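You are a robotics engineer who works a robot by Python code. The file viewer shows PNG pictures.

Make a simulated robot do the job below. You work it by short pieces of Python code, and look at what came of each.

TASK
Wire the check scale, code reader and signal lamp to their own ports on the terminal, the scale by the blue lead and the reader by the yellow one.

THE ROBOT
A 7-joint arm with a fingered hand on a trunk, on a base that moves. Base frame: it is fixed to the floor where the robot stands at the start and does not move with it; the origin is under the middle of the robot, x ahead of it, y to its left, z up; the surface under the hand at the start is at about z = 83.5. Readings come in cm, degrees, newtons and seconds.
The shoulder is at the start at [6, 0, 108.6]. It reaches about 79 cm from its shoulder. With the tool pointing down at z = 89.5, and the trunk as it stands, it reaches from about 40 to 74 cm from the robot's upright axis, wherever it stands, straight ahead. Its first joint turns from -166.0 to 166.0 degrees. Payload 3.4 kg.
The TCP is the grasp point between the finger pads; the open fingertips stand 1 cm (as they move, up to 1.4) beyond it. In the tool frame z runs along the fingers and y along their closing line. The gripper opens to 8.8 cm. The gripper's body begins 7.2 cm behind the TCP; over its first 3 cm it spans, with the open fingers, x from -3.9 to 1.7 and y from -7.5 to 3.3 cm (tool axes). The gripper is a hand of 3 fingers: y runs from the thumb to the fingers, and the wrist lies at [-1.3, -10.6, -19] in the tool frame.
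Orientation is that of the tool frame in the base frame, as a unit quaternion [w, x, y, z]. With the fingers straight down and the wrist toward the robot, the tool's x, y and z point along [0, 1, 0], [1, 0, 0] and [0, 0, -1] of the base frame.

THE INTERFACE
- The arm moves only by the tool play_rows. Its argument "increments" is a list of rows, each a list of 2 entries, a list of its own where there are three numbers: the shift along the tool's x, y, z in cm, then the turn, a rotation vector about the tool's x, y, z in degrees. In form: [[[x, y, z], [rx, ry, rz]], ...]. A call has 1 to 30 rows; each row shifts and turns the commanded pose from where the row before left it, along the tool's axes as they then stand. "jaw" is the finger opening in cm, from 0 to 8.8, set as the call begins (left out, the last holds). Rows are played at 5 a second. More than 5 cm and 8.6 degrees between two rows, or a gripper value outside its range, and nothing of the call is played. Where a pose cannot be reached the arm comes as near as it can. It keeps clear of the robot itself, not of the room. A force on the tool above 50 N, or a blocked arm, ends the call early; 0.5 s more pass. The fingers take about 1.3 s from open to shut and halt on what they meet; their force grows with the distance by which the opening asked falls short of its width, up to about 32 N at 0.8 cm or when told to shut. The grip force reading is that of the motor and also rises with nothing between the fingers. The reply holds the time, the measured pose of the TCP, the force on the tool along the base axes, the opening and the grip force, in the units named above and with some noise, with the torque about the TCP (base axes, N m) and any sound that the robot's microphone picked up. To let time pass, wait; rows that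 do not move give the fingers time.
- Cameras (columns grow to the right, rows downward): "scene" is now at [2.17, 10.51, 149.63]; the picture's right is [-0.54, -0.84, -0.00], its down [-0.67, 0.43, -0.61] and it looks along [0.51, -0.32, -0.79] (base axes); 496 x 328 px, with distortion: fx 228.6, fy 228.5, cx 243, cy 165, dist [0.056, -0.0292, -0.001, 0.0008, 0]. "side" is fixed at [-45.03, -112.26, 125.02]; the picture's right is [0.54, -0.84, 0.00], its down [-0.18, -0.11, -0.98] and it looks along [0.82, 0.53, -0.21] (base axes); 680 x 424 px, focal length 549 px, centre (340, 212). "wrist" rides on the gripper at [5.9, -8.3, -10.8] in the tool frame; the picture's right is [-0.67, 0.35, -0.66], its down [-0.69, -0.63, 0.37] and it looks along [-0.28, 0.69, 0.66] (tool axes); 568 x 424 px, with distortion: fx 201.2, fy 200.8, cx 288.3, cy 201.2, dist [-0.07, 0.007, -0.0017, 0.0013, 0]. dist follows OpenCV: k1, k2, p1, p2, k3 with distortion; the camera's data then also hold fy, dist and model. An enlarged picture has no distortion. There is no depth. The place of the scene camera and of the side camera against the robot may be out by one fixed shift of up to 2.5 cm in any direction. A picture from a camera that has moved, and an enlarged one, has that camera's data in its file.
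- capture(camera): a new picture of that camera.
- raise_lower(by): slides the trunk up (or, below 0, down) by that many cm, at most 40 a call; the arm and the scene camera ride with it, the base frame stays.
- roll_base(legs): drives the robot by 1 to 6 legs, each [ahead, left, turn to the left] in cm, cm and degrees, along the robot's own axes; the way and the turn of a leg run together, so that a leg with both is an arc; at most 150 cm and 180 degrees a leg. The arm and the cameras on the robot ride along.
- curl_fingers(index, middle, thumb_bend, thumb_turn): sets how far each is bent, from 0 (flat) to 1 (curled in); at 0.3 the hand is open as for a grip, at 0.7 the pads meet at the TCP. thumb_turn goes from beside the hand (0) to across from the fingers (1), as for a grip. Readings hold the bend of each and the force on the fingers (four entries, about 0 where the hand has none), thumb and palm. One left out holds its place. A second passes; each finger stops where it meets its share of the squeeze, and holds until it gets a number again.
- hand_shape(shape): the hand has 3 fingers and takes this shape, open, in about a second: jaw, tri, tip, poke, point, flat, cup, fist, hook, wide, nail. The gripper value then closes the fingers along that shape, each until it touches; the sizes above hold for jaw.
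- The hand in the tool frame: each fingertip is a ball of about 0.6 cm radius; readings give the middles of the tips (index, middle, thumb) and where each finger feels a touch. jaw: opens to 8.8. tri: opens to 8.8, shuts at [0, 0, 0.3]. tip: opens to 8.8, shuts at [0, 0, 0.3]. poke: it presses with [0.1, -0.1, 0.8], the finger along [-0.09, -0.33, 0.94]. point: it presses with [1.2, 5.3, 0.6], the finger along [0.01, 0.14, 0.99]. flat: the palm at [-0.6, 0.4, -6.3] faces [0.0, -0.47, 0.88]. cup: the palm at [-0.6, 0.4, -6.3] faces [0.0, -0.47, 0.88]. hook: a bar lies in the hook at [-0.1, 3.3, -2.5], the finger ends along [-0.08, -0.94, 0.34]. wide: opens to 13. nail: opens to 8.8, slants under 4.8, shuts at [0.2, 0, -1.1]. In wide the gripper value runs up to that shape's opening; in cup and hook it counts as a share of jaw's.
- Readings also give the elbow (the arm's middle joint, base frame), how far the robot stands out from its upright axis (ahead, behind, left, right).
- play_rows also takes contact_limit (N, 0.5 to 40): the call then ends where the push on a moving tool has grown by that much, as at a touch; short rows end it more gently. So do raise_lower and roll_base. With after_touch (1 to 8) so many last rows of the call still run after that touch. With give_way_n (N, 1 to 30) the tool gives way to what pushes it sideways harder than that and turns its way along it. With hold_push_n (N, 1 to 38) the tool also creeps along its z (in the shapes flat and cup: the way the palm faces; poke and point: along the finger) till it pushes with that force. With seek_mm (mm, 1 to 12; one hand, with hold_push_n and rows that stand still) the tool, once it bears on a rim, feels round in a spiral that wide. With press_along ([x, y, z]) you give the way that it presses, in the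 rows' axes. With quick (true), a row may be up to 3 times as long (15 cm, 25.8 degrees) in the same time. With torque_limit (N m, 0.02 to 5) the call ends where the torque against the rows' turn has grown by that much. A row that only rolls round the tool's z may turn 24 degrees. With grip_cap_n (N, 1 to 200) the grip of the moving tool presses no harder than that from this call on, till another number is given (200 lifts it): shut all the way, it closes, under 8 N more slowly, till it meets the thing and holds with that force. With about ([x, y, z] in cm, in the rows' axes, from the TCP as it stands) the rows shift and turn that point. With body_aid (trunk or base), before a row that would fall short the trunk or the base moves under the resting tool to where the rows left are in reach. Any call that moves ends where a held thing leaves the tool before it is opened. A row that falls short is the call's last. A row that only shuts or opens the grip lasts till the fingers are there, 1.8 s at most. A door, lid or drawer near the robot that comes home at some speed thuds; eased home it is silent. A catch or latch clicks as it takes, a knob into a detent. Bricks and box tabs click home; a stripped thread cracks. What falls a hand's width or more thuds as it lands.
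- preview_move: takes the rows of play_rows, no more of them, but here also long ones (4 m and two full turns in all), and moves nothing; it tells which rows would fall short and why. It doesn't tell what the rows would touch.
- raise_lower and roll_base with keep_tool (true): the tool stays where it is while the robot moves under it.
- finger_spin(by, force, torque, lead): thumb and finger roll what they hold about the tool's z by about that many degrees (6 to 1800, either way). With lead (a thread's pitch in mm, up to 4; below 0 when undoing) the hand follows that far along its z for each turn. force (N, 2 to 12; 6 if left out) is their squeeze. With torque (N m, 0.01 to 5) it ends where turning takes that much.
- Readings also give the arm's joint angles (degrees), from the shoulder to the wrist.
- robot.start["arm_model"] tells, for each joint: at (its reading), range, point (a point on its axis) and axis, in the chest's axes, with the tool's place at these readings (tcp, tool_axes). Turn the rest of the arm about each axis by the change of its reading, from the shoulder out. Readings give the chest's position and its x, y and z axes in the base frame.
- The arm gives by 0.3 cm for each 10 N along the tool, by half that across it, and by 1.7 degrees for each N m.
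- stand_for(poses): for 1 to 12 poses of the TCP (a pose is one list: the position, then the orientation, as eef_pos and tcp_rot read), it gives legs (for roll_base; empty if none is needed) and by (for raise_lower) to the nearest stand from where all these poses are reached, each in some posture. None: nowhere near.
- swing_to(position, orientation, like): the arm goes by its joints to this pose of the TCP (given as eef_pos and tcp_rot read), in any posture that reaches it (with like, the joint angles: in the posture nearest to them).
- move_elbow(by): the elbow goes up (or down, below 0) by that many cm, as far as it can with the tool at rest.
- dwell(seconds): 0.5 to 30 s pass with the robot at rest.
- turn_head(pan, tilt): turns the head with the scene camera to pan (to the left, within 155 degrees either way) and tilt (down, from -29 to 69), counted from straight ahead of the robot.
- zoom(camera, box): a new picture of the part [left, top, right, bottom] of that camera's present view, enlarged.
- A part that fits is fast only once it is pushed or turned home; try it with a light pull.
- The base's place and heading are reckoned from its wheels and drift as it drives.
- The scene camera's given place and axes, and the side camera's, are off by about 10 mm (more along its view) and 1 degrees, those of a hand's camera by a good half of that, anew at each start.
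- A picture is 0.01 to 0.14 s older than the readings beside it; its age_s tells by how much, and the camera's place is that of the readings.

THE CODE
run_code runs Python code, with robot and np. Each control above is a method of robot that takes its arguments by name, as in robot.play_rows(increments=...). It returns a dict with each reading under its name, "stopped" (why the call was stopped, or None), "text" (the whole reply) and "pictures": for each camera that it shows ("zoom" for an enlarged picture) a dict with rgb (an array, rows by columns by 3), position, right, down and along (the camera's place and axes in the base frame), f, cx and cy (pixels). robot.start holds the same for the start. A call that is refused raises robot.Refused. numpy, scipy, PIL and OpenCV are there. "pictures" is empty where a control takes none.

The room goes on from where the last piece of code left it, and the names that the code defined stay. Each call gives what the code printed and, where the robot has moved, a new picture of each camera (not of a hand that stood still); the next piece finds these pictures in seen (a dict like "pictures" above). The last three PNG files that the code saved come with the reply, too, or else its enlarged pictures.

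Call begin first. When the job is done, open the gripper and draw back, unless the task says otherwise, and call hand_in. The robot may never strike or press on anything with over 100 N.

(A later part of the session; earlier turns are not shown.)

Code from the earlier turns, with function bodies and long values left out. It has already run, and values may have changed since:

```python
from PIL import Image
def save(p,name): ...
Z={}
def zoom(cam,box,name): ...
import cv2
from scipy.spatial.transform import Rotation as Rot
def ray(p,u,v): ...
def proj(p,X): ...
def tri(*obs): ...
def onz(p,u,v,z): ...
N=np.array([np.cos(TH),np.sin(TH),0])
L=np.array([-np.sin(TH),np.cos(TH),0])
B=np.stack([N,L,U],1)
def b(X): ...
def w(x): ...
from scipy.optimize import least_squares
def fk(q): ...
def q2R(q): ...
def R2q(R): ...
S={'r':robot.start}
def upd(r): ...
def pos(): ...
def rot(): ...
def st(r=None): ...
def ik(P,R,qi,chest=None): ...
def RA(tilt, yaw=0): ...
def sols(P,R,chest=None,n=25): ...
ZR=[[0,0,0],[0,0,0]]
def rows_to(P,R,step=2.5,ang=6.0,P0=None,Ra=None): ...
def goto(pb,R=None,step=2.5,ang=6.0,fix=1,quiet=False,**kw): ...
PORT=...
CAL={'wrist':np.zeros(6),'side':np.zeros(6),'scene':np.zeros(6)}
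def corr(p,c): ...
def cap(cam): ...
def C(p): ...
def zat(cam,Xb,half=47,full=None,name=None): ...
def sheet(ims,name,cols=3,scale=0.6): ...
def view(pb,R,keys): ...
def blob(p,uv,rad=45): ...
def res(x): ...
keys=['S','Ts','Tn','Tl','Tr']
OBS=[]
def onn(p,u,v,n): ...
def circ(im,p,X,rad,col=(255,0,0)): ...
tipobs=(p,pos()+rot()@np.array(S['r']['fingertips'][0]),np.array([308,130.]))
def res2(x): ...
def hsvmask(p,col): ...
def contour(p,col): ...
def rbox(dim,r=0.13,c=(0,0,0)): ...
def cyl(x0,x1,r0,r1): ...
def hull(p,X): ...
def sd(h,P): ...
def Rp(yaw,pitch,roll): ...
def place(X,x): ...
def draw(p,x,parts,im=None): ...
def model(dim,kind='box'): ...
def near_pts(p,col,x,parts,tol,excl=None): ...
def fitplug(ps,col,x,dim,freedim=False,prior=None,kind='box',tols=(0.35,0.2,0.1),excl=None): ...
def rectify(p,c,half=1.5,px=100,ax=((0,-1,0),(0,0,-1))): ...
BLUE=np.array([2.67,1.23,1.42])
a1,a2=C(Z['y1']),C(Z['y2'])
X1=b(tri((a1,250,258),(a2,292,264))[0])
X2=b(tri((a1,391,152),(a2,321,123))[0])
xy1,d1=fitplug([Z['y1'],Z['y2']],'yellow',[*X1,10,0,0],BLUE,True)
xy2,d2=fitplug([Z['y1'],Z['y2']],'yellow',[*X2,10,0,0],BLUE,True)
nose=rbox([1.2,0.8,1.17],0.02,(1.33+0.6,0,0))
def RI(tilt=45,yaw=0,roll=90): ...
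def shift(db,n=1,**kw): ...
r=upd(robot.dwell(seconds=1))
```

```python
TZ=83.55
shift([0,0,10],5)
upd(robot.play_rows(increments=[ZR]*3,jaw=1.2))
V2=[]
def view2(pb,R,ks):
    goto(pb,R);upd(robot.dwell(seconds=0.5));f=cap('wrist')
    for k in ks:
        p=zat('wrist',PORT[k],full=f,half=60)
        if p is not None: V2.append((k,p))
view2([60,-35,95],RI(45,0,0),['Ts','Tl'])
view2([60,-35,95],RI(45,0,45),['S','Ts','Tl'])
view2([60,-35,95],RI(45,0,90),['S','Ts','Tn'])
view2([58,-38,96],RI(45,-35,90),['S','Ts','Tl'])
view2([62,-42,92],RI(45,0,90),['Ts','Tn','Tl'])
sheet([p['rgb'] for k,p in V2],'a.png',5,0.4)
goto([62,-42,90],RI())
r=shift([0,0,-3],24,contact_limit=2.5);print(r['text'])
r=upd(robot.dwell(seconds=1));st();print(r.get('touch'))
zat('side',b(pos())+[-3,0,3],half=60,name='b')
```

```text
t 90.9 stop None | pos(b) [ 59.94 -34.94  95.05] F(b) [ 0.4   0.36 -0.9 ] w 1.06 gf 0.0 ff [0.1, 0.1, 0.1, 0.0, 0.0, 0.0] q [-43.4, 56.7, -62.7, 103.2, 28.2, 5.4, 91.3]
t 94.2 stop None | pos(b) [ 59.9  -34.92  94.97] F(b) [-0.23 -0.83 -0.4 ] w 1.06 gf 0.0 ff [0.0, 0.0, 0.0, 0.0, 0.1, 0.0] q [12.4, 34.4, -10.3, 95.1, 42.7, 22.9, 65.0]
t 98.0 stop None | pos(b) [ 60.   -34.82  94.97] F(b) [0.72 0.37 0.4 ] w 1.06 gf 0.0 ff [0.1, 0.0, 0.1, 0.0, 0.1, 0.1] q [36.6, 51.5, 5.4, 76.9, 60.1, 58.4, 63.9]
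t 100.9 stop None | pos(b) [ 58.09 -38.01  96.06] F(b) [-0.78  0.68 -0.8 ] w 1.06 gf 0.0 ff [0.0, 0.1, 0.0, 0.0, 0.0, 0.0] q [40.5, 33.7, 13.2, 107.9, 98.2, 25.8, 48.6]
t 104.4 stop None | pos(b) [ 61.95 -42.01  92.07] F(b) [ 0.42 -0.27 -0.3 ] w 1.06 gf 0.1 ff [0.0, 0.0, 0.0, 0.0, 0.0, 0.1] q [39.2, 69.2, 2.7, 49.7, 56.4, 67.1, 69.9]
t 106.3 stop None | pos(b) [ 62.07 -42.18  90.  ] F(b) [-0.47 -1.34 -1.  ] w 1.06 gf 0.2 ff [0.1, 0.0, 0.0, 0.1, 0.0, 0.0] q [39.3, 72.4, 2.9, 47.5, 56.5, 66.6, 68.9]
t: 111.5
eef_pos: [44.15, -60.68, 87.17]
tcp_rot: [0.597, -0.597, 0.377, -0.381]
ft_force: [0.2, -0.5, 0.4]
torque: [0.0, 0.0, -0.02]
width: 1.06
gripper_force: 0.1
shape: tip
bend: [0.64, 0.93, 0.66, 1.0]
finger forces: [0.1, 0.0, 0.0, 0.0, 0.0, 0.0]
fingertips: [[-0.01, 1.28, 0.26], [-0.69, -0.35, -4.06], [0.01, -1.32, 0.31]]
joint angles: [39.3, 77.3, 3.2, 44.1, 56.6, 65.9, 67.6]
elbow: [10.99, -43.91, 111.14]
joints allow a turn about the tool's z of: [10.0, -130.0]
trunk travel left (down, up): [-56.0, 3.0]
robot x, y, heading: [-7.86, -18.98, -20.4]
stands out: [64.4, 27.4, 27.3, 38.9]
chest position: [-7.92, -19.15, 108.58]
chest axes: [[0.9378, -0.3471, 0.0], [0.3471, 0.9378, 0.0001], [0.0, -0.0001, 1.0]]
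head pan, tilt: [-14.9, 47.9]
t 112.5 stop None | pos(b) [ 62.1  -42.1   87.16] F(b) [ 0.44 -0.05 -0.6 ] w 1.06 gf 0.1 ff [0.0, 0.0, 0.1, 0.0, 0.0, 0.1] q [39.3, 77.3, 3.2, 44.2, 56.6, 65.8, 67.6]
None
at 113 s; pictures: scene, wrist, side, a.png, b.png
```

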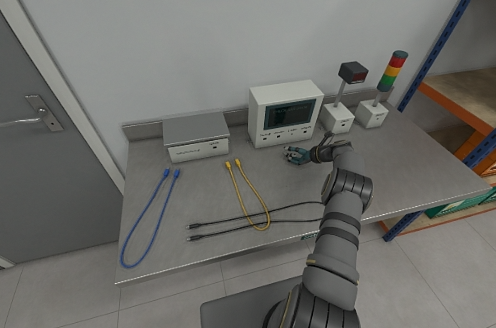

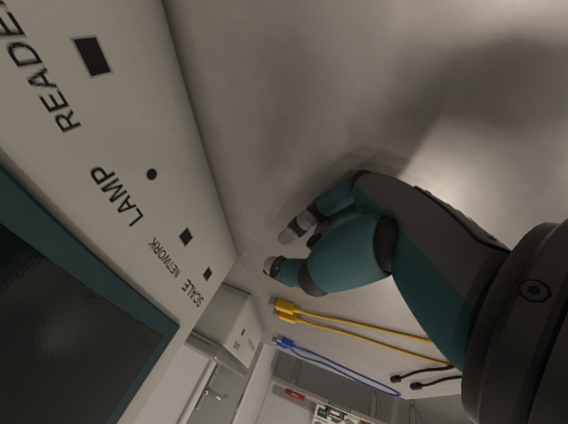

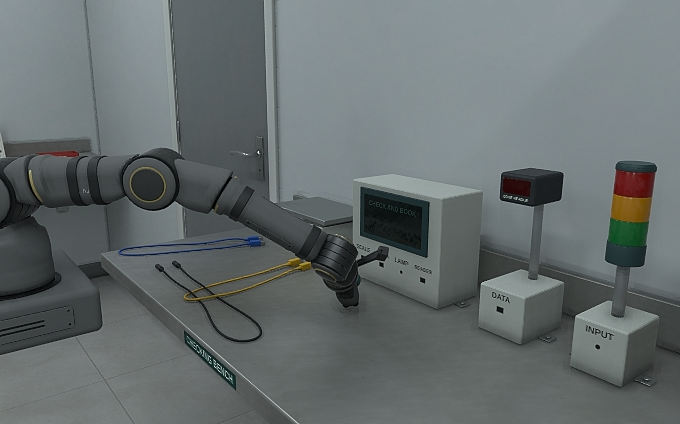

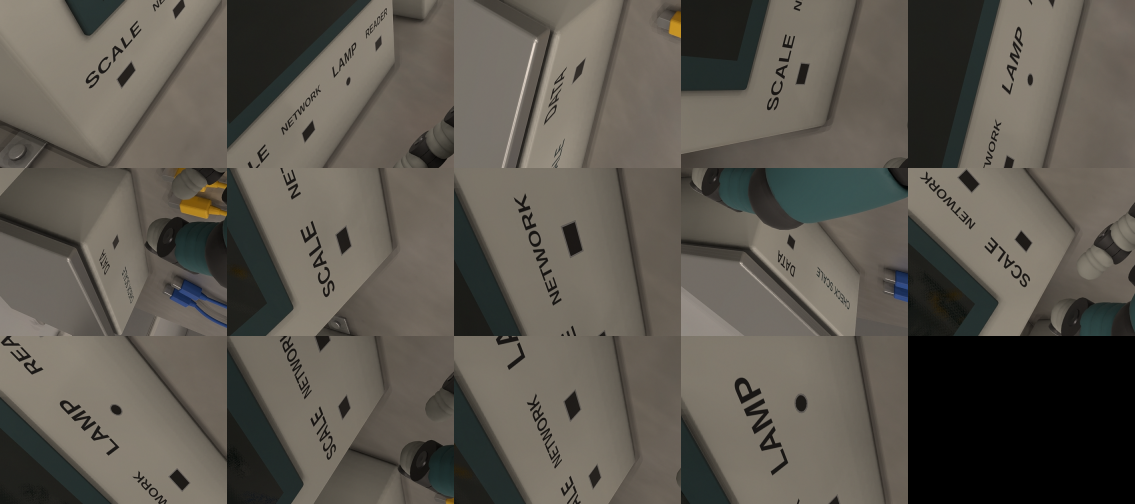

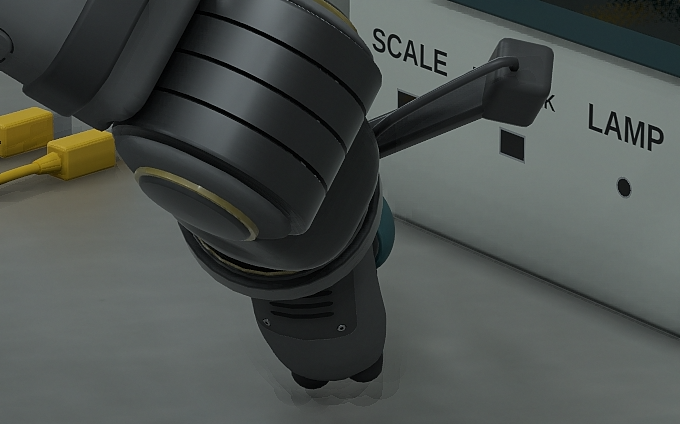

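```python
shift([0,0,6],3)
OBS2=[];ims=[]
for i,(k0,p) in enumerate(V2):
    im=p['rgb'].copy()
    for k in keys:
        if (w(PORT[k])-p['position'])@p['along']<2: continue
        uv=proj(C(p),w(PORT[k]))[0]
        if not(35<uv[0]<533 and 35<uv[1]<389): continue
        bb=blob(p,uv,50)
        if bb and bb[0]<48:
            OBS2.append((k,p,bb[1]));cv2.drawMarker(im,tuple(int(round(x)) for x in bb[1]),(255,0,0),0,20,2)
    ims.append(im)
sheet(ims,'a.png',5,0.4)
LOFF={'S':21.,'Ts':0,'Tn':-6.,'Tl':-12.,'Tr':-18.}
def pp(k,v,dS): # v: n,l,z,yaw
    a=np.radians(v[3]);o=LOFF[k]+(dS if k=='S' else 0)
    return np.array([v[0]-o*np.sin(a),v[1]+o*np.cos(a),v[2]])
def res3(x):
    o=[]
    for ob,v in ((OBS,x[6:10]),(OBS2,np.r_[x[10:12],x[8],x[12]])):
        for k,p,uv in ob:
            X=w(pp(k,v,x[13]));pc=corr(p,x[:6])
            o+=list((proj(pc,X)[0]-uv)/p['f']*((X-pc['position'])@pc['along']))
    p,X,uv=tipobs;pc=corr(p,x[:6])
    return np.r_[o,1*(proj(pc,X)[0]-uv)/p['f']*((X-pc['position'])@pc['along'])]
s3=least_squares(res3,np.r_[CAL['wrist'],69.9,-35.3,88.8,0,69.9,-35.3,0,0],loss='soft_l1',f_scale=0.05)
print(s3.x);print(s3.fun.reshape(-1,2).T)
```

```text
[  0.13  -0.68   0.41  -0.08   0.16   0.02  69.94 -35.29  88.52   0.2   69.82 -35.78  -0.15  -0.02]
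[[-0.01 -0.01 -0.01 -0.01 -0.01 -0.01 -0.02 -0.02 -0.02 -0.04 -0.05 -0.05 -0.04 -0.03 -0.02 -0.02 -0.03 -0.03 -0.08  0.01  0.07  0.09  0.09  0.11
   0.12  0.1   0.11  0.07 -0.01 -0.01 -0.   -0.   -0.    0.    0.01 -0.03 -0.01 -0.01 -0.    0.    0.01  0.04  0.02  0.02  0.02  0.03  0.03  0.02
   0.02 -0.06 -0.04 -0.03 -0.01 -0.01  0.02  0.04  0.08  0.06  0.07 -0.05 -0.07 -0.06 -0.05 -0.04  0.03  0.01  0.03  0.03 -0.04]
 [ 0.01 -0.01 -0.02 -0.02 -0.03 -0.03 -0.05 -0.04 -0.05 -0.04 -0.   -0.04 -0.04 -0.05 -0.06 -0.08 -0.06 -0.08  0.03  0.12  0.08  0.07  0.06  0.05
   0.04  0.06  0.05 -0.05 -0.09 -0.01 -0.02 -0.02 -0.02 -0.01 -0.02  0.02  0.01  0.02  0.02  0.03  0.02 -0.04  0.01  0.03  0.06  0.02  0.03  0.06
   0.06 -0.01  0.01  0.03  0.04 -0.1  -0.06 -0.05  0.03  0.02  0.03  0.07  0.   -0.    0.01  0.01  0.03 -0.23  0.03  0.03 -0.15]]
at 114 s; pictures: scene, wrist, side, a.png
```

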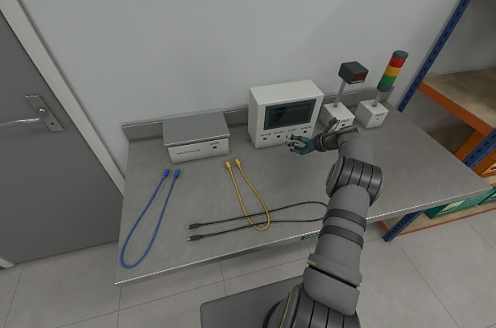

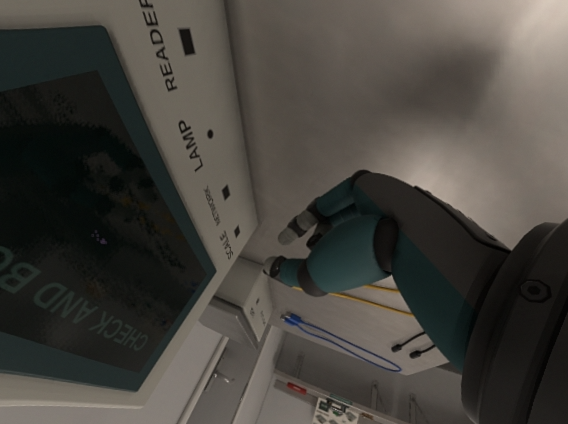

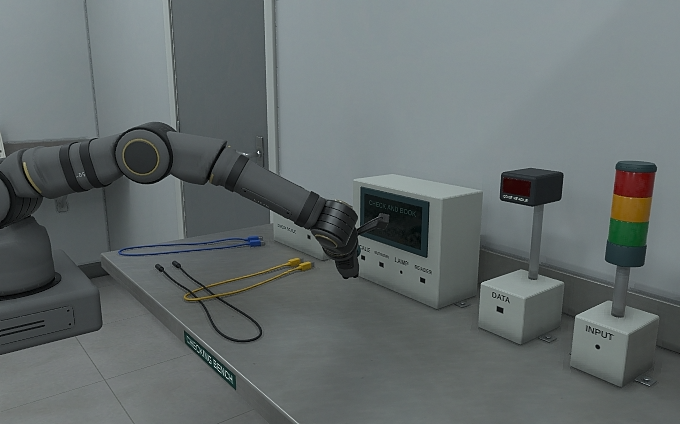

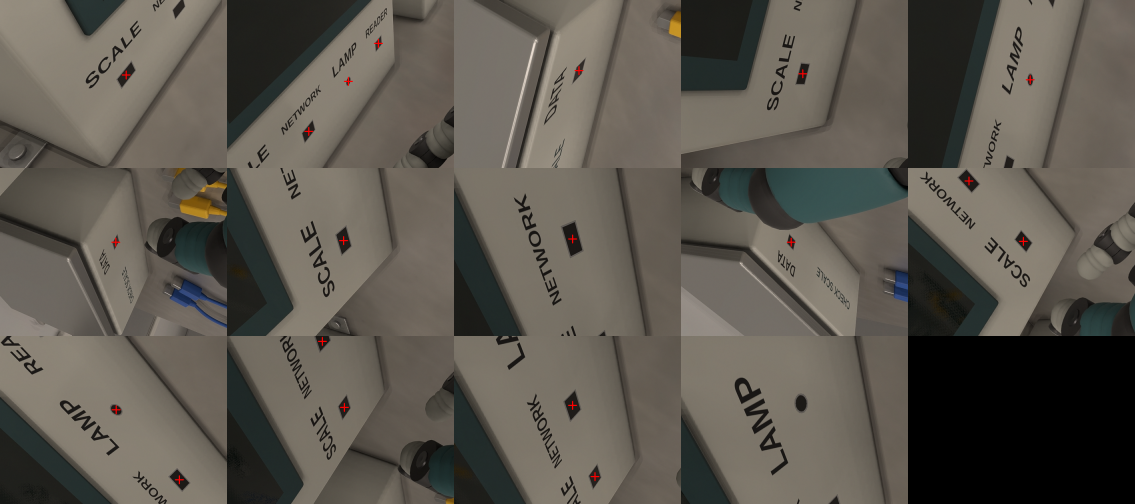

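```python
CAL['wrist']=s3.x[:6].copy()
FR=np.r_[s3.x[10:12],s3.x[8],s3.x[12]]
LOFF.update({'R':-35.9,'L':-52.9})
def setports():
    for k in LOFF: PORT[k]=pp(k,FR,0)
setports()
DIM=np.array([2.68,1.23,1.43])
pr=[0.01,0.01,3,0.001,0.2,0.2]
xy2,_=fitplug([Z['y1'],Z['y2']],'yellow',[*xy2[:2],TZ+0.715,6,0,0],DIM,False,prior=pr)
TIP=np.array([0,0,0.28])
def grasp_pose(x,tilt=45,back=0.0,zc=None):
    R=RA(tilt,x[3]);d=Rp(x[3],0,0)[:,0]
    c=w([x[0],x[1],TZ+0.80 if zc is None else zc])-back*d
    return b(c-R@TIP),R
goto([58,-30,95],RA(45,6))
upd(robot.play_rows(increments=[ZR]*3,jaw=2.4))
g,R=grasp_pose(xy2);goto(g+[-1.5,0,3.0],R);upd(robot.dwell(seconds=0.5))
p=zat('wrist',xy2[:3],half=50,name='y3')
xy2,_=fitplug([p],'yellow',[*xy2[:2],TZ+0.715,6,0,0],DIM,False,prior=pr)
Image.fromarray(draw(p,xy2,model(DIM)+[nose])).save('a.png')
```

```text
fit [ 63.46 -22.51  84.27   6.2    0.01   3.21] [2.68 1.23 1.43] med 0.012 [167, 161]
t 119.1 stop None | pos(b) [ 57.98 -30.    95.13] F(b) [-0.28 -0.1  -0.5 ] w 1.06 gf 0.0 ff [0.0, 0.0, 0.0, 0.0, 0.1, 0.0] q [-52.3, 51.5, -63.1, 112.2, 37.5, 0.1, 79.4]
t 122.4 stop None | pos(b) [ 61.89 -22.53  87.63] F(b) [ 0.96 -0.61 -0.6 ] w 2.35 gf 0.0 ff [0.0, 0.0, 0.0, 0.0, 0.0, 0.1] q [-58.6, 76.9, -65.2, 97.6, 47.7, 10.2, 93.6]
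fit [ 63.31 -22.43  84.53   6.21  -0.04   0.  ] [2.68 1.23 1.43] med 0.005 [220]
at 123 s; pictures: scene, wrist, side, y3.png, a.png
```

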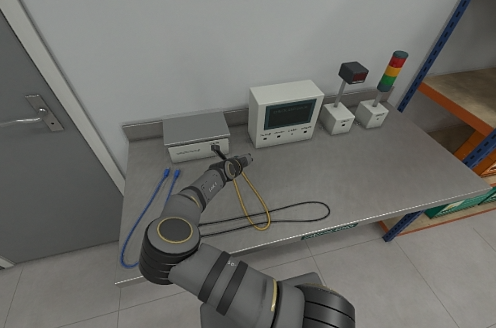

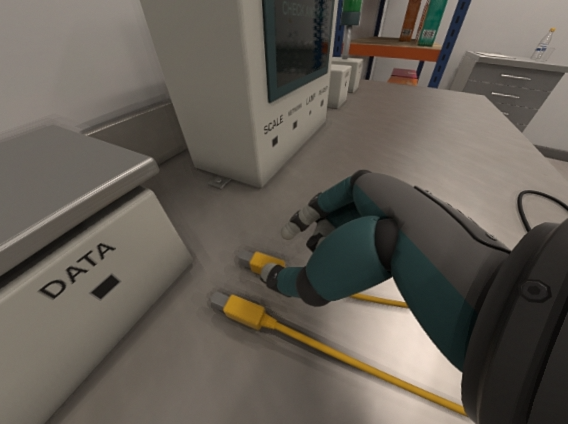

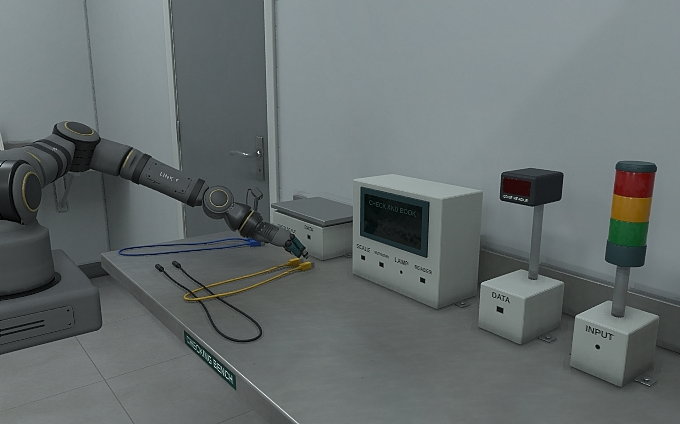

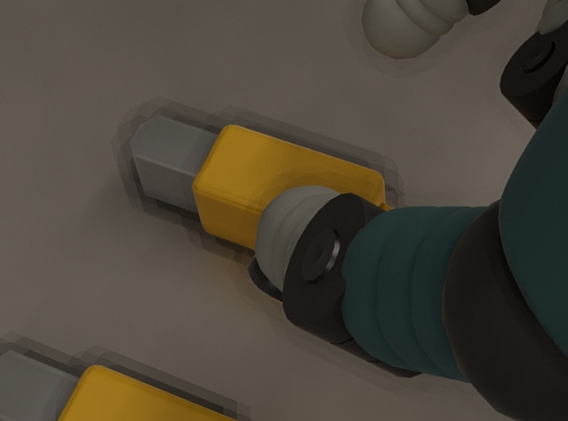

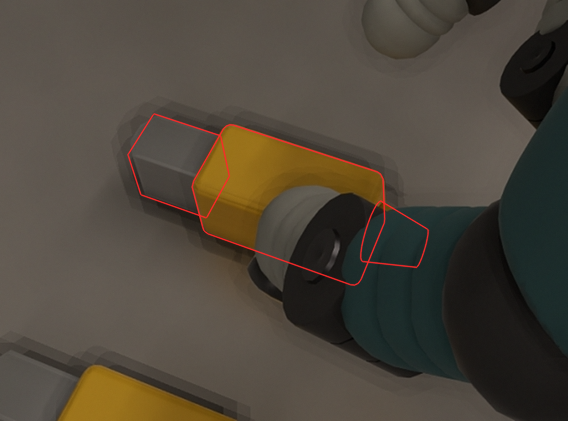

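```python
def rob(r,c=0.02): return np.sign(r)*c*np.sqrt(np.log1p((r/c)**2))
def fitplug(ps,col,x,dim,freedim=False,prior=None,kind='box',tols=(0.35,0.2,0.1),excl=None,extra=None):
    x=np.array(x,float);dim=np.array(dim,float);x0=x.copy()
    prior=np.array([0.01]*3+[0.001]*3) if prior is None else np.array(prior)
    for tol in tols:
        sel=[near_pts(p,col,x,model(dim,kind),tol,excl) for p in ps];pcs=[C(p) for p in ps]
        def f(v):
            body=model(v[6:] if freedim else dim,kind)[0]
            return np.concatenate([rob(sd(hull(pc,place(body,v[:6])),P)*sc,tol/5) for pc,(P,sc) in zip(pcs,sel) if len(P)]+[(v[:6]-x0)*prior]+([extra(v[:6])] if extra else []))
        s=least_squares(f,np.r_[x,dim] if freedim else x,x_scale=[1,1,1,20,20,20]+[1,1,1]*freedim)
        x=s.x[:6]
        if freedim: dim=s.x[6:]
    print('fit',x,dim,'med',np.median(np.abs(s.fun)).round(3),[len(P) for P,_ in sel])
    return x,dim
xy2,d_=fitplug([p,Z['y1'],Z['y2']],'yellow',[63.45,-22.5,TZ+0.73,6,0,0],DIM,True,prior=pr)
DIM=np.array([2.72,1.24,1.45])
xy2,_=fitplug([p],'yellow',[63.45,-22.5,TZ+0.73,6,0,0],DIM,False,prior=pr)
g,R=grasp_pose(xy2)
goto(g+[0,0,1.5],R)
goto(g,R,step=0.3,contact_limit=3)
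zat('wrist',xy2[:3],half=50,name='a')
r=upd(robot.play_rows(increments=[ZR]*8,jaw=0,grip_cap_n=25));st();print(r['fingertips'],r.get('touch'))
zat('wrist',xy2[:3],half=50,name='b')
r=shift([0,0,3],4);st();print(r['fingertips'],r.get('touch'))
upd(robot.dwell(seconds=0.5))
zat('wrist',b(pos()),half=50,name='c')
```

```text
fit [ 63.39 -22.52  84.29   5.96  -0.02   0.05] [2.71 1.24 1.51] med 0.011 [221, 167, 136]
fit [ 63.41 -22.55  84.28   6.36  -0.03   0.03] [2.72 1.24 1.45] med 0.005 [220]
t 124.2 stop None | pos(b) [ 63.18 -22.65  85.95] F(b) [-0.05  0.73  0.  ] w 2.35 gf 0.0 ff [0.0, 0.1, 0.1, 0.0, 0.1, 0.1] q [-55.7, 80.4, -64.5, 92.8, 48.3, 10.6, 94.8]
t 126.2 stop None | pos(b) [ 63.23 -22.53  84.51] F(b) [0.09 0.03 1.2 ] w 2.38 gf 0.1 ff [0.1, 0.1, 0.1, 0.0, 1.5, 0.1] q [-55.5, 83.4, -64.6, 91.0, 49.0, 11.6, 96.8]
t 128.4 stop None | pos(b) [ 63.19 -22.55  84.48] F(b) [-0.18 -0.38  0.4 ] w 0.85 gf 11.0 ff [10.5, 0.0, 0.0, 0.0, 11.0, 0.1] q [-55.6, 83.4, -64.5, 91.1, 49.0, 11.6, 96.8]
[[0.29, 0.84, 0.47], [-0.66, -0.26, -5.0], [0.12, -1.14, 0.21]] [[0.16, 0.57, 0.3], None, [0.13, -0.75, 0.33]]
t 129.8 stop None | pos(b) [ 63.03 -22.55  87.41] F(b) [ 0.61 -0.52  0.  ] w 0.85 gf 11.1 ff [10.5, 0.0, 0.0, 0.1, 10.5, 0.0] q [-56.4, 79.0, -66.1, 93.3, 47.6, 12.8, 94.5]
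[[0.29, 0.84, 0.47], [-0.68, -0.14, -4.99], [0.12, -1.14, 0.21]] [[0.16, 0.58, 0.24], None, [0.2, -0.7, 0.16]]
at 130 s; pictures: scene, wrist, side, a.png, b.png, c.png
```

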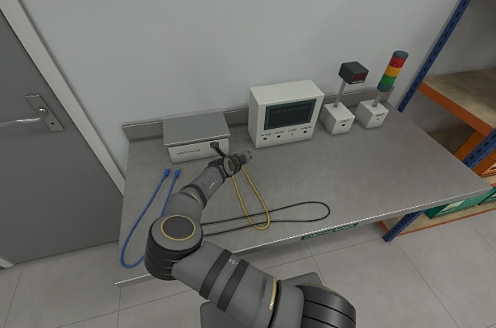

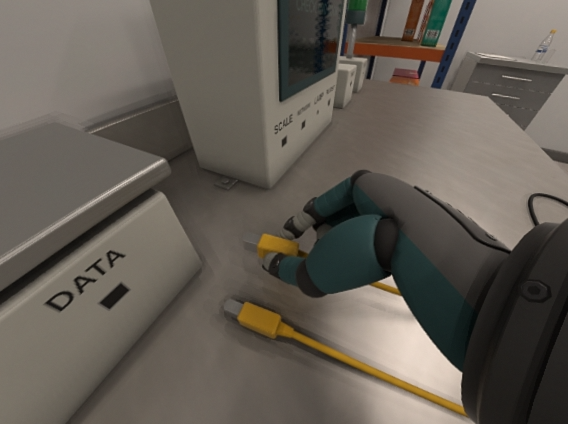

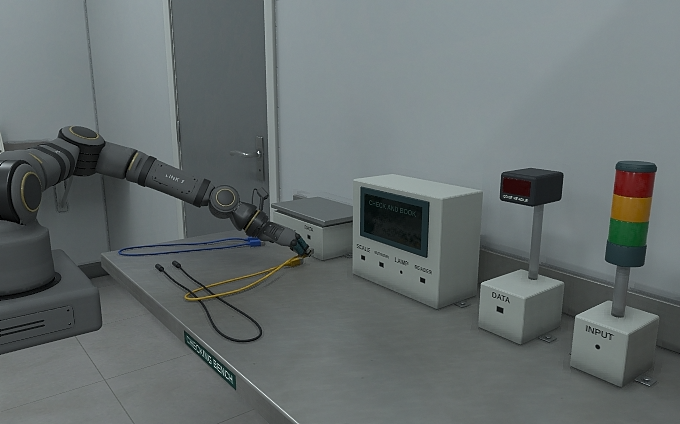

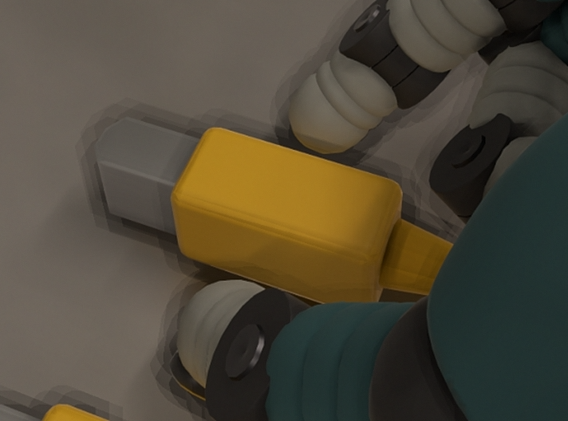

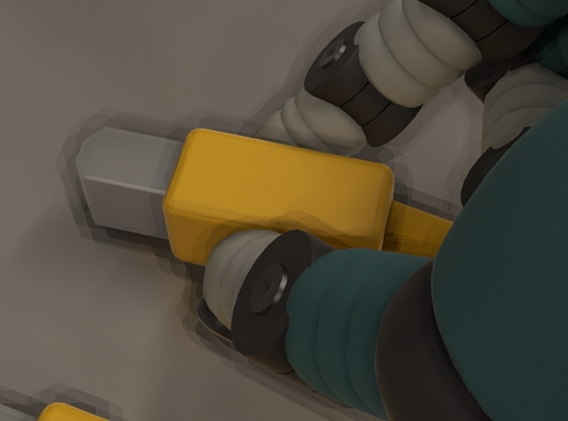

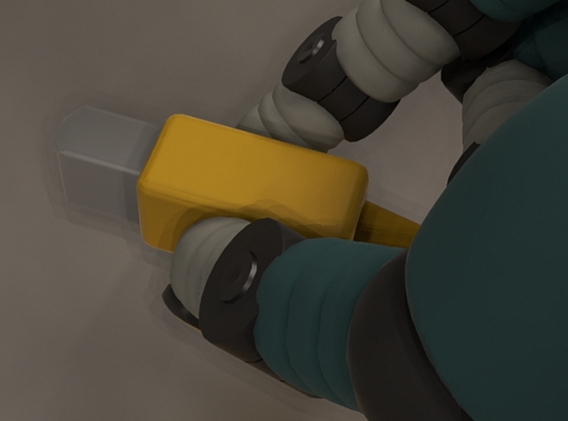

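```python
def pose6(P,Rw):
    e=Rot.from_matrix(B.T@Rw).as_euler('ZYX',degrees=True);return np.r_[b(P),e[0],-e[1],e[2]]
def inhand(x,p): return p['R'].T@(w(x[:3])-p['tcp']),p['R'].T@Rp(*x[3:6])
def outhand(h,P=None,R=None):
    P=pos() if P is None else P;R=rot() if R is None else R
    return pose6(P+R@h[0],R@h[1])
def excl_f(p,P):
    # contour points that border on the fingers (projected finger balls / thumb), not on the background
    pc=C(p);k=np.zeros(len(P),bool)
    ft=np.array(p['tips'][2])
    for c,rad in ((ft,0.68),(ft+[0,-0.7,-0.7],0.8),(ft+[0,-1.4,-1.5],0.95),(ft+[0,-2.0,-2.5],1.0)):
        X=p['tcp']+p['R']@c;uv=proj(pc,X)[0];rr=rad*p['f']/((X-pc['position'])@pc['along'])
        k|=np.linalg.norm(P-uv,axis=1)<rr
    return k
def hfit(col,x0,name='a',kind='box',dim=None,half=47,prior=None):
    dim=DIM if dim is None else dim
    p=zat('wrist',b(pos())+[0.8,0,0],half=half);p['tips']=S['r']['fingertips']
    ft=np.array(p['tips']);mid=p['tcp']+p['R']@((ft[0]+ft[2])/2)
    ex=lambda v: np.array([1.0*(Rp(*v[3:6])[:,1]@(w(v[:3])-mid))])
    x,_=fitplug([p],col,x0,dim,False,kind=kind,excl=excl_f,extra=ex,tols=(0.5,0.3,0.15,0.08),prior=prior)
    h=inhand(x,p)
    print('pinch in plug frame',Rp(*x[3:6]).T@(mid-w(x[:3])),'tip line',Rp(*x[3:6]).T@p['R']@(ft[0]-ft[2]))
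    Image.fromarray(draw(p,x,model(dim,kind)+[NOSE])).save(name+'.png')
    return x,h,p
NOSE=rbox([1.2,0.8,1.17],0.02,(1.36+0.6,0,0))
x,H,p=hfit('yellow',np.r_[b(pos()+rot()@[0.2,-0.15,0.3]),13,0,0])
print(H[0],H[1])
ps=zat('side',b(pos()),half=30,name='b')
```

```text
fit [ 63.47 -22.43  87.46   9.74   2.21  -1.1 ] [2.72 1.24 1.45] med 0.004 [267]
pinch in plug frame [-0.1   0.   -0.02] tip line [-0.05 -2.03 -0.04]
[ 0.32 -0.14  0.27] [[ 0.74 -0.06  0.67]
 [-0.06 -1.   -0.02]
 [ 0.67 -0.03 -0.74]]
at 130 s; pictures: a.png, b.png
```

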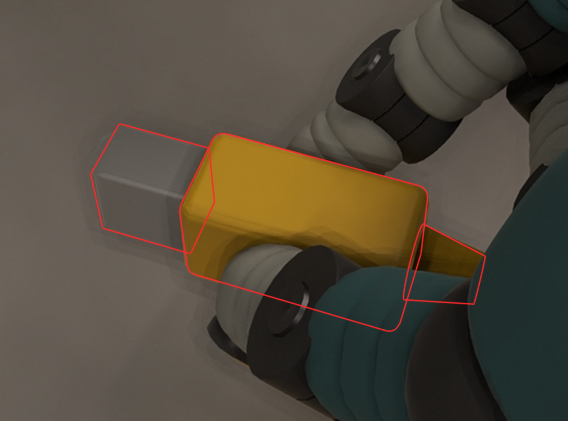

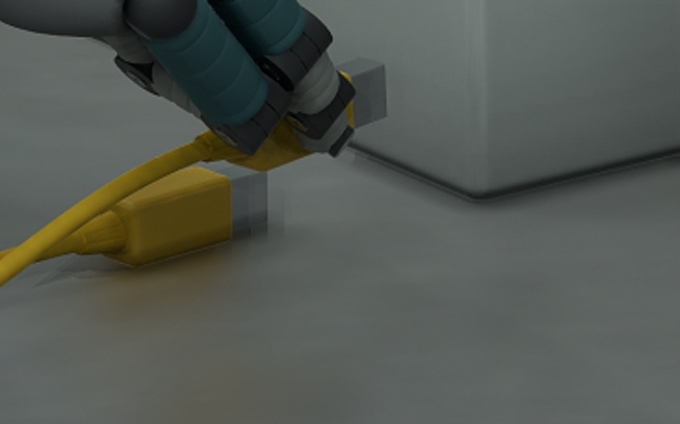

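```python
goto([58,-27,92],RA(45,0),step=1.5)
r=upd(robot.roll_base(legs=[[1,-15,0]]));st()
goto([57,-45,93],RI(45,-10,90),step=1.5,ang=5)
robot.turn_head(pan=-20,tilt=55)
x,H,p=hfit('yellow',outhand(H))
```

```text
t 132.9 stop None | pos(b) [ 57.96 -27.1   92.12] F(b) [-0.09 -0.03  0.2 ] w 0.89 gf 11.3 ff [10.0, 0.0, 0.1, 0.0, 10.0, 0.1] q [-61.5, 68.8, -69.8, 108.6, 46.3, 11.1, 90.9]
t 134.5 stop None | pos(b) [ 58.88 -42.34  92.13] F(b) [-0.08 -0.67  0.3 ] w 0.89 gf 11.4 ff [10.1, 0.1, 0.0, 0.0, 10.4, 0.0] q [-61.6, 68.9, -69.7, 108.6, 46.3, 11.1, 90.9]
t 139.4 stop None | pos(b) [ 57.06 -44.92  92.96] F(b) [ 0.22 -0.03  0.  ] w 0.89 gf 11.0 ff [10.2, 0.0, 0.1, 0.0, 10.1, 0.0] q [44.0, 40.2, 18.6, 105.8, 74.8, 37.5, 49.2]
fit [ 57.3  -45.03  93.14 -16.73   1.29  89.64] [2.72 1.24 1.45] med 0.003 [263]
pinch in plug frame [ 0.03  0.03 -0.1 ] tip line [ 0.01 -1.98 -0.1 ]
at 141 s; pictures: scene, wrist, side, a.png
```

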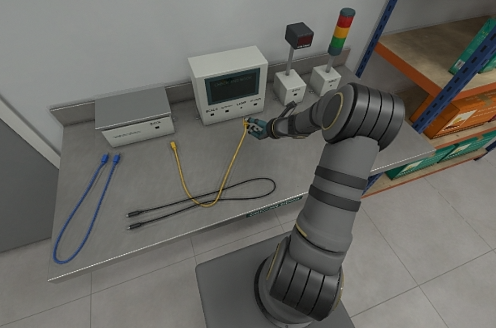

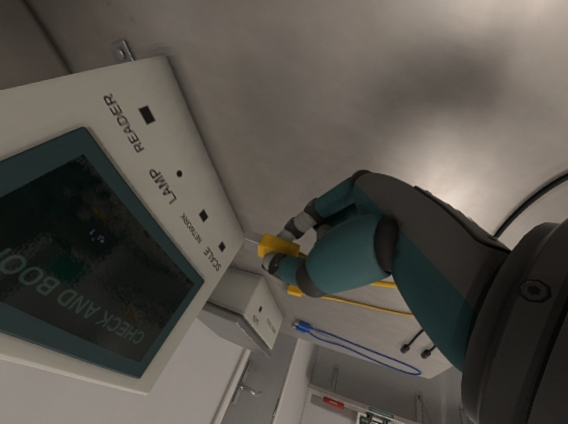

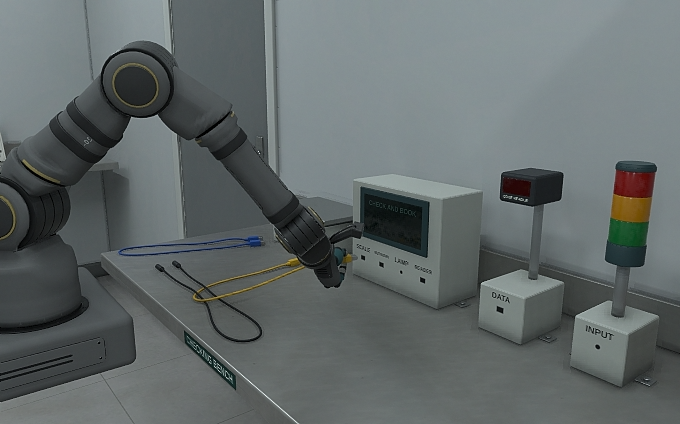

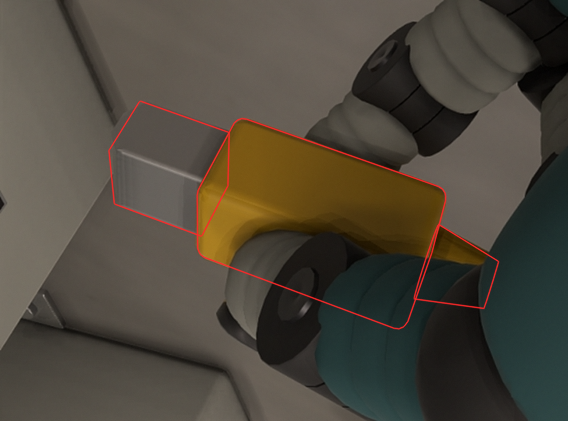

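```python
r=upd(robot.roll_base(legs=[[1,-12,0]]));st()
r=upd(robot.roll_base(legs=[[1,-13,0]]));st();print(b(r['chest position']),r['robot x, y, heading'])
robot.turn_head(pan=10,tilt=55)
x,H,p=hfit('yellow',outhand(H))
```

```text
t 144.2 stop None | pos(b) [ 57.82 -57.15  92.97] F(b) [ 0.37 -0.72 -0.8 ] w 0.9 gf 10.6 ff [10.6, 0.0, 0.0, 0.0, 10.3, 0.0] q [44.0, 40.2, 18.6, 105.8, 74.8, 37.5, 49.2]
t 145.8 stop None | pos(b) [ 58.96 -70.53  92.92] F(b) [-0.38  0.18 -0.4 ] w 0.9 gf 11.2 ff [10.9, 0.0, 0.0, 0.0, 10.4, 0.0] q [44.0, 40.2, 18.6, 105.8, 74.8, 37.5, 49.2]
[  1.79 -61.19 108.51] [-18.97, -58.36, -20.3]
fit [ 59.19 -70.34  93.07 -32.69   8.22  88.3 ] [2.72 1.24 1.45] med 0.004 [252]
pinch in plug frame [ 0.16 -0.02  0.11] tip line [-0.22 -1.87 -0.1 ]
at 147 s; pictures: scene, wrist, side, a.png
```

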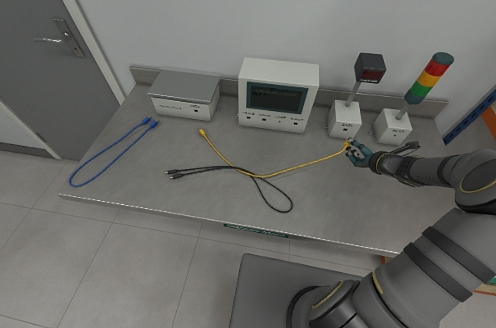

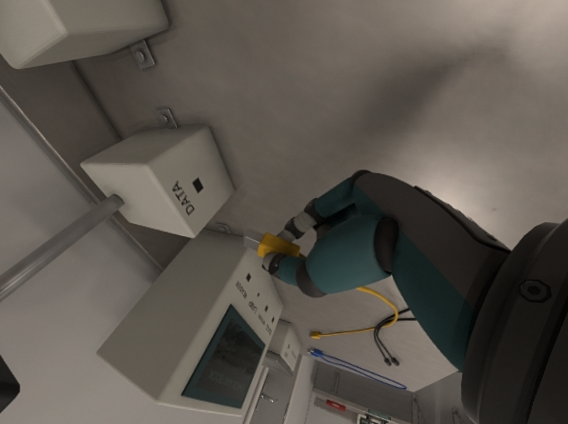

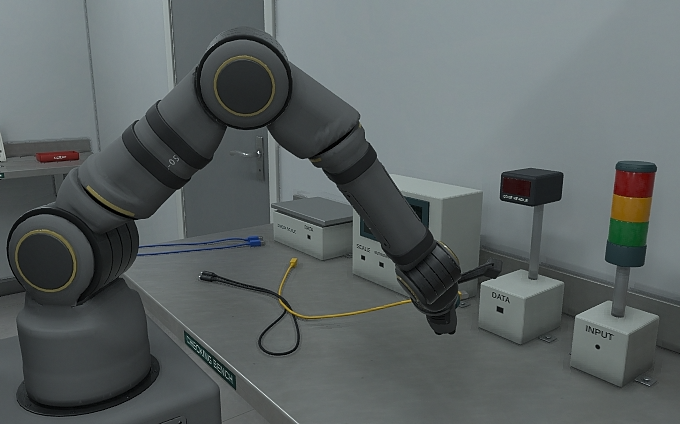

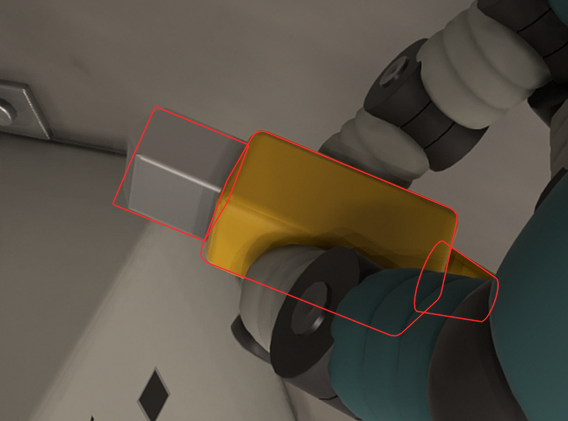

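```python
def hfit(col,x0,name='a',kind='box',dim=None,half=47,prior=None,p=None,wl=0.03):
    dim=DIM if dim is None else dim
    if p is None:
        p=zat('wrist',b(pos()+rot()@[0.8,0,0.8]),half=half);p['tips']=S['r']['fingertips']
    ft=np.array(p['tips']);mid=p['tcp']+p['R']@((ft[0]+ft[2])/2)
    tl=p['R']@(ft[0]-ft[2]);tl/=np.linalg.norm(tl)
    def ex(v):
        Rv=Rp(*v[3:6]);return np.r_[1.0*(Rv[:,1]@(w(v[:3])-mid)),wl*57*(Rv[:,0]@tl),wl*57*(Rv[:,2]@tl)]
    x,_=fitplug([p],col,x0,dim,False,kind=kind,excl=excl_f,extra=ex,tols=(0.5,0.3,0.15,0.08),prior=prior)
    h=inhand(x,p)
    print('pinch in plug frame',Rp(*x[3:6]).T@(mid-w(x[:3])),'tip line',Rp(*x[3:6]).T@tl,'tilt in hand',np.degrees(np.arctan2(h[1][2,0],h[1][0,0])).round(1))
    Image.fromarray(draw(p,x,model(dim,kind)+[NOSE])).save(name+'.png')
    return x,h,p
x,H,p=hfit('yellow',[59.2,-70.4,93.05,-24,2,89],p=p)
upd(robot.dwell(seconds=6));st();print(S['r']['fingertips'])
x,H,p=hfit('yellow',outhand(H),name='b')
zoom('scene',[150,110,370,230],'c')
```

```text
fit [ 59.17 -70.33  93.08 -22.8    1.51  90.78] [2.72 1.24 1.45] med 0.003 [253]
pinch in plug frame [ 0.16 -0.01  0.15] tip line [ 0. -1. -0.] tilt in hand 32.2
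t 153.2 stop None | pos(b) [ 58.96 -70.5   92.92] F(b) [ 0.32  0.01 -0.5 ] w 0.9 gf 11.0 ff [10.8, 0.0, 0.0, 0.0, 10.6, 0.0] q [44.0, 40.2, 18.6, 105.8, 74.8, 37.5, 49.2]
[[0.19, 0.78, 0.28], [-0.68, -0.14, -4.99], [0.15, -1.1, 0.22]]
fit [ 59.14 -70.3   93.07 -22.12   2.64  90.64] [2.72 1.24 1.45] med 0.003 [255]
pinch in plug frame [ 0.18 -0.    0.14] tip line [-0.02 -1.   -0.01] tilt in hand 32.7
at 153 s; pictures: scene, wrist, side, a.png, b.png, c.png
```

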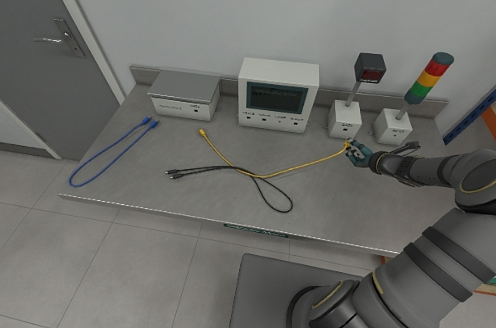

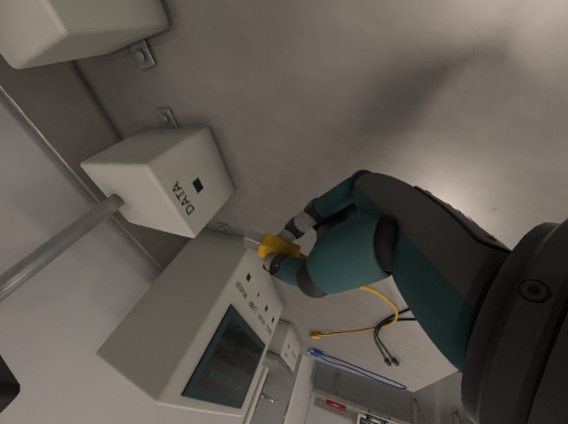

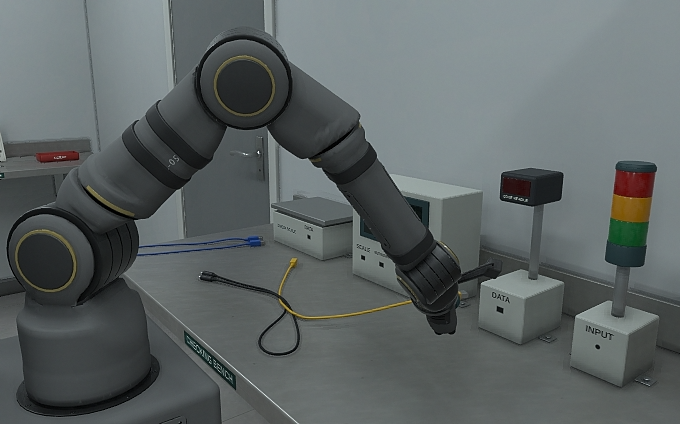

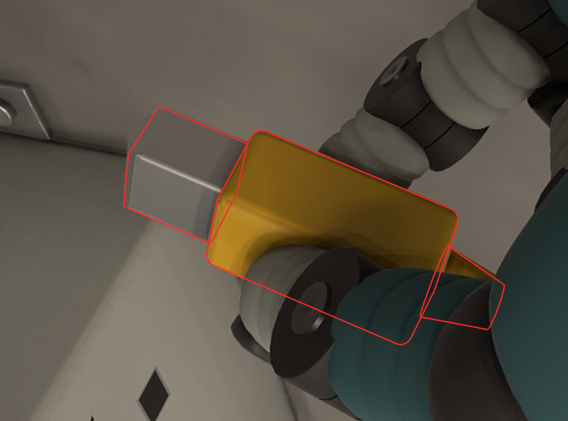

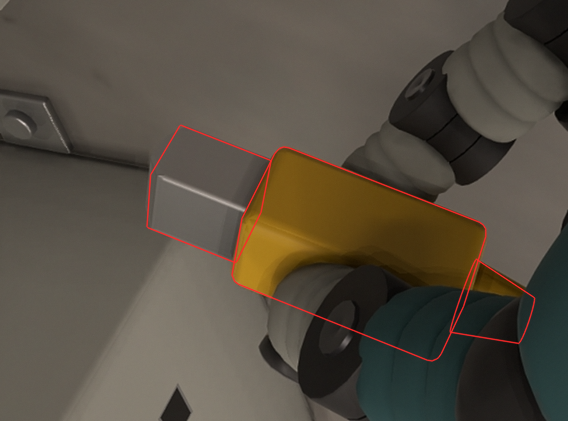

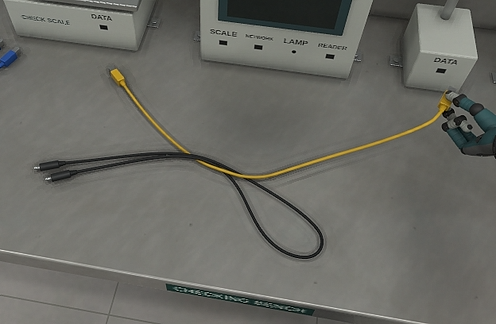

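```python
def plug_to(c,H,yaw=0,pitch=0,roll=90,**kw):
    # c: place of the plug body's centre (bench axes)
    Rw=Rp(yaw+FR[3],pitch,roll)@H[1].T
    return goto(b(w(c)-Rw@H[0]),Rw,**kw)
def see(k,half=47,rad=70,name=None,guess=None):
    g=PORT[k] if guess is None else guess
    p=zat('wrist',g,half=half)
    if p is None: return None
    uv=proj(C(p),w(g))[0];bb=blob(p,uv,rad)
    if bb is None: print('no blob',k);save(p,'fail.png');return None
    X=b(onz(C(p),*bb[1],PORT[k][2]))
    print(k,'on z',X,'on n',onn(C(p),*bb[1],PORT[k][0]))
    im=p['rgb'].copy();cv2.drawMarker(im,tuple(int(round(x)) for x in bb[1]),(255,0,0),0,20,1)
    SEEN.append(im)
    return (C(p),*bb[1])
SEEN=[]
o1=see('R');o1t=see('Tr');o1l=see('Tl')
plug_to([60,-75,91],H,yaw=-15,step=1.5,ang=4)
plug_to([61,-72,89],H,yaw=0,step=1.5,ang=4);upd(robot.dwell(seconds=0.5))
o2=see('R');o2t=see('Tr')
print(b(tri(o1,o2)[0]),tri(o1,o2)[1])
x,H,p=hfit('yellow',outhand(H),name='b')
sheet(SEEN,'a.png',3,0.5)
```

```text
R on z [ 69.91 -71.95  88.52] on n [ 69.72 -72.06  88.66]
Tr on z [ 69.9  -54.12  88.52] on n [ 69.77 -54.34  88.62]
Tl on z [ 69.9  -48.24  88.52] on n [ 69.78 -48.48  88.61]
t 155.8 stop None | pos(b) [ 59.79 -75.2   90.86] F(b) [ 0.09  0.35 -0.5 ] w 0.9 gf 11.0 ff [10.7, 0.0, 0.0, 0.0, 10.5, 0.0] q [41.9, 50.4, 11.0, 87.7, 59.8, 50.0, 59.2]
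t 157.6 stop None | pos(b) [ 60.91 -72.28  88.75] F(b) [ 0.   0.  -0.1] w 0.9 gf 11.0 ff [10.7, 0.0, 0.0, 0.0, 10.5, 0.0] q [37.0, 61.2, 9.5, 71.1, 50.4, 62.0, 60.6]
R on z [ 69.95 -72.08  88.52] on n [ 69.72 -72.39  88.72]
Tr on z [ 70.01 -54.21  88.52] on n [ 69.77 -55.01  88.73]
[ 70.14 -71.81  88.35] [0.0, 0.0]
fit [ 61.33 -72.01  88.86  -1.89  -0.36  90.92] [2.72 1.24 1.45] med 0.004 [267]
pinch in plug frame [-0.09 -0.03  0.16] tip line [ 0.02 -1.   -0.  ] tilt in hand 31.1
at 158 s; pictures: scene, wrist, side, b.png, a.png
```

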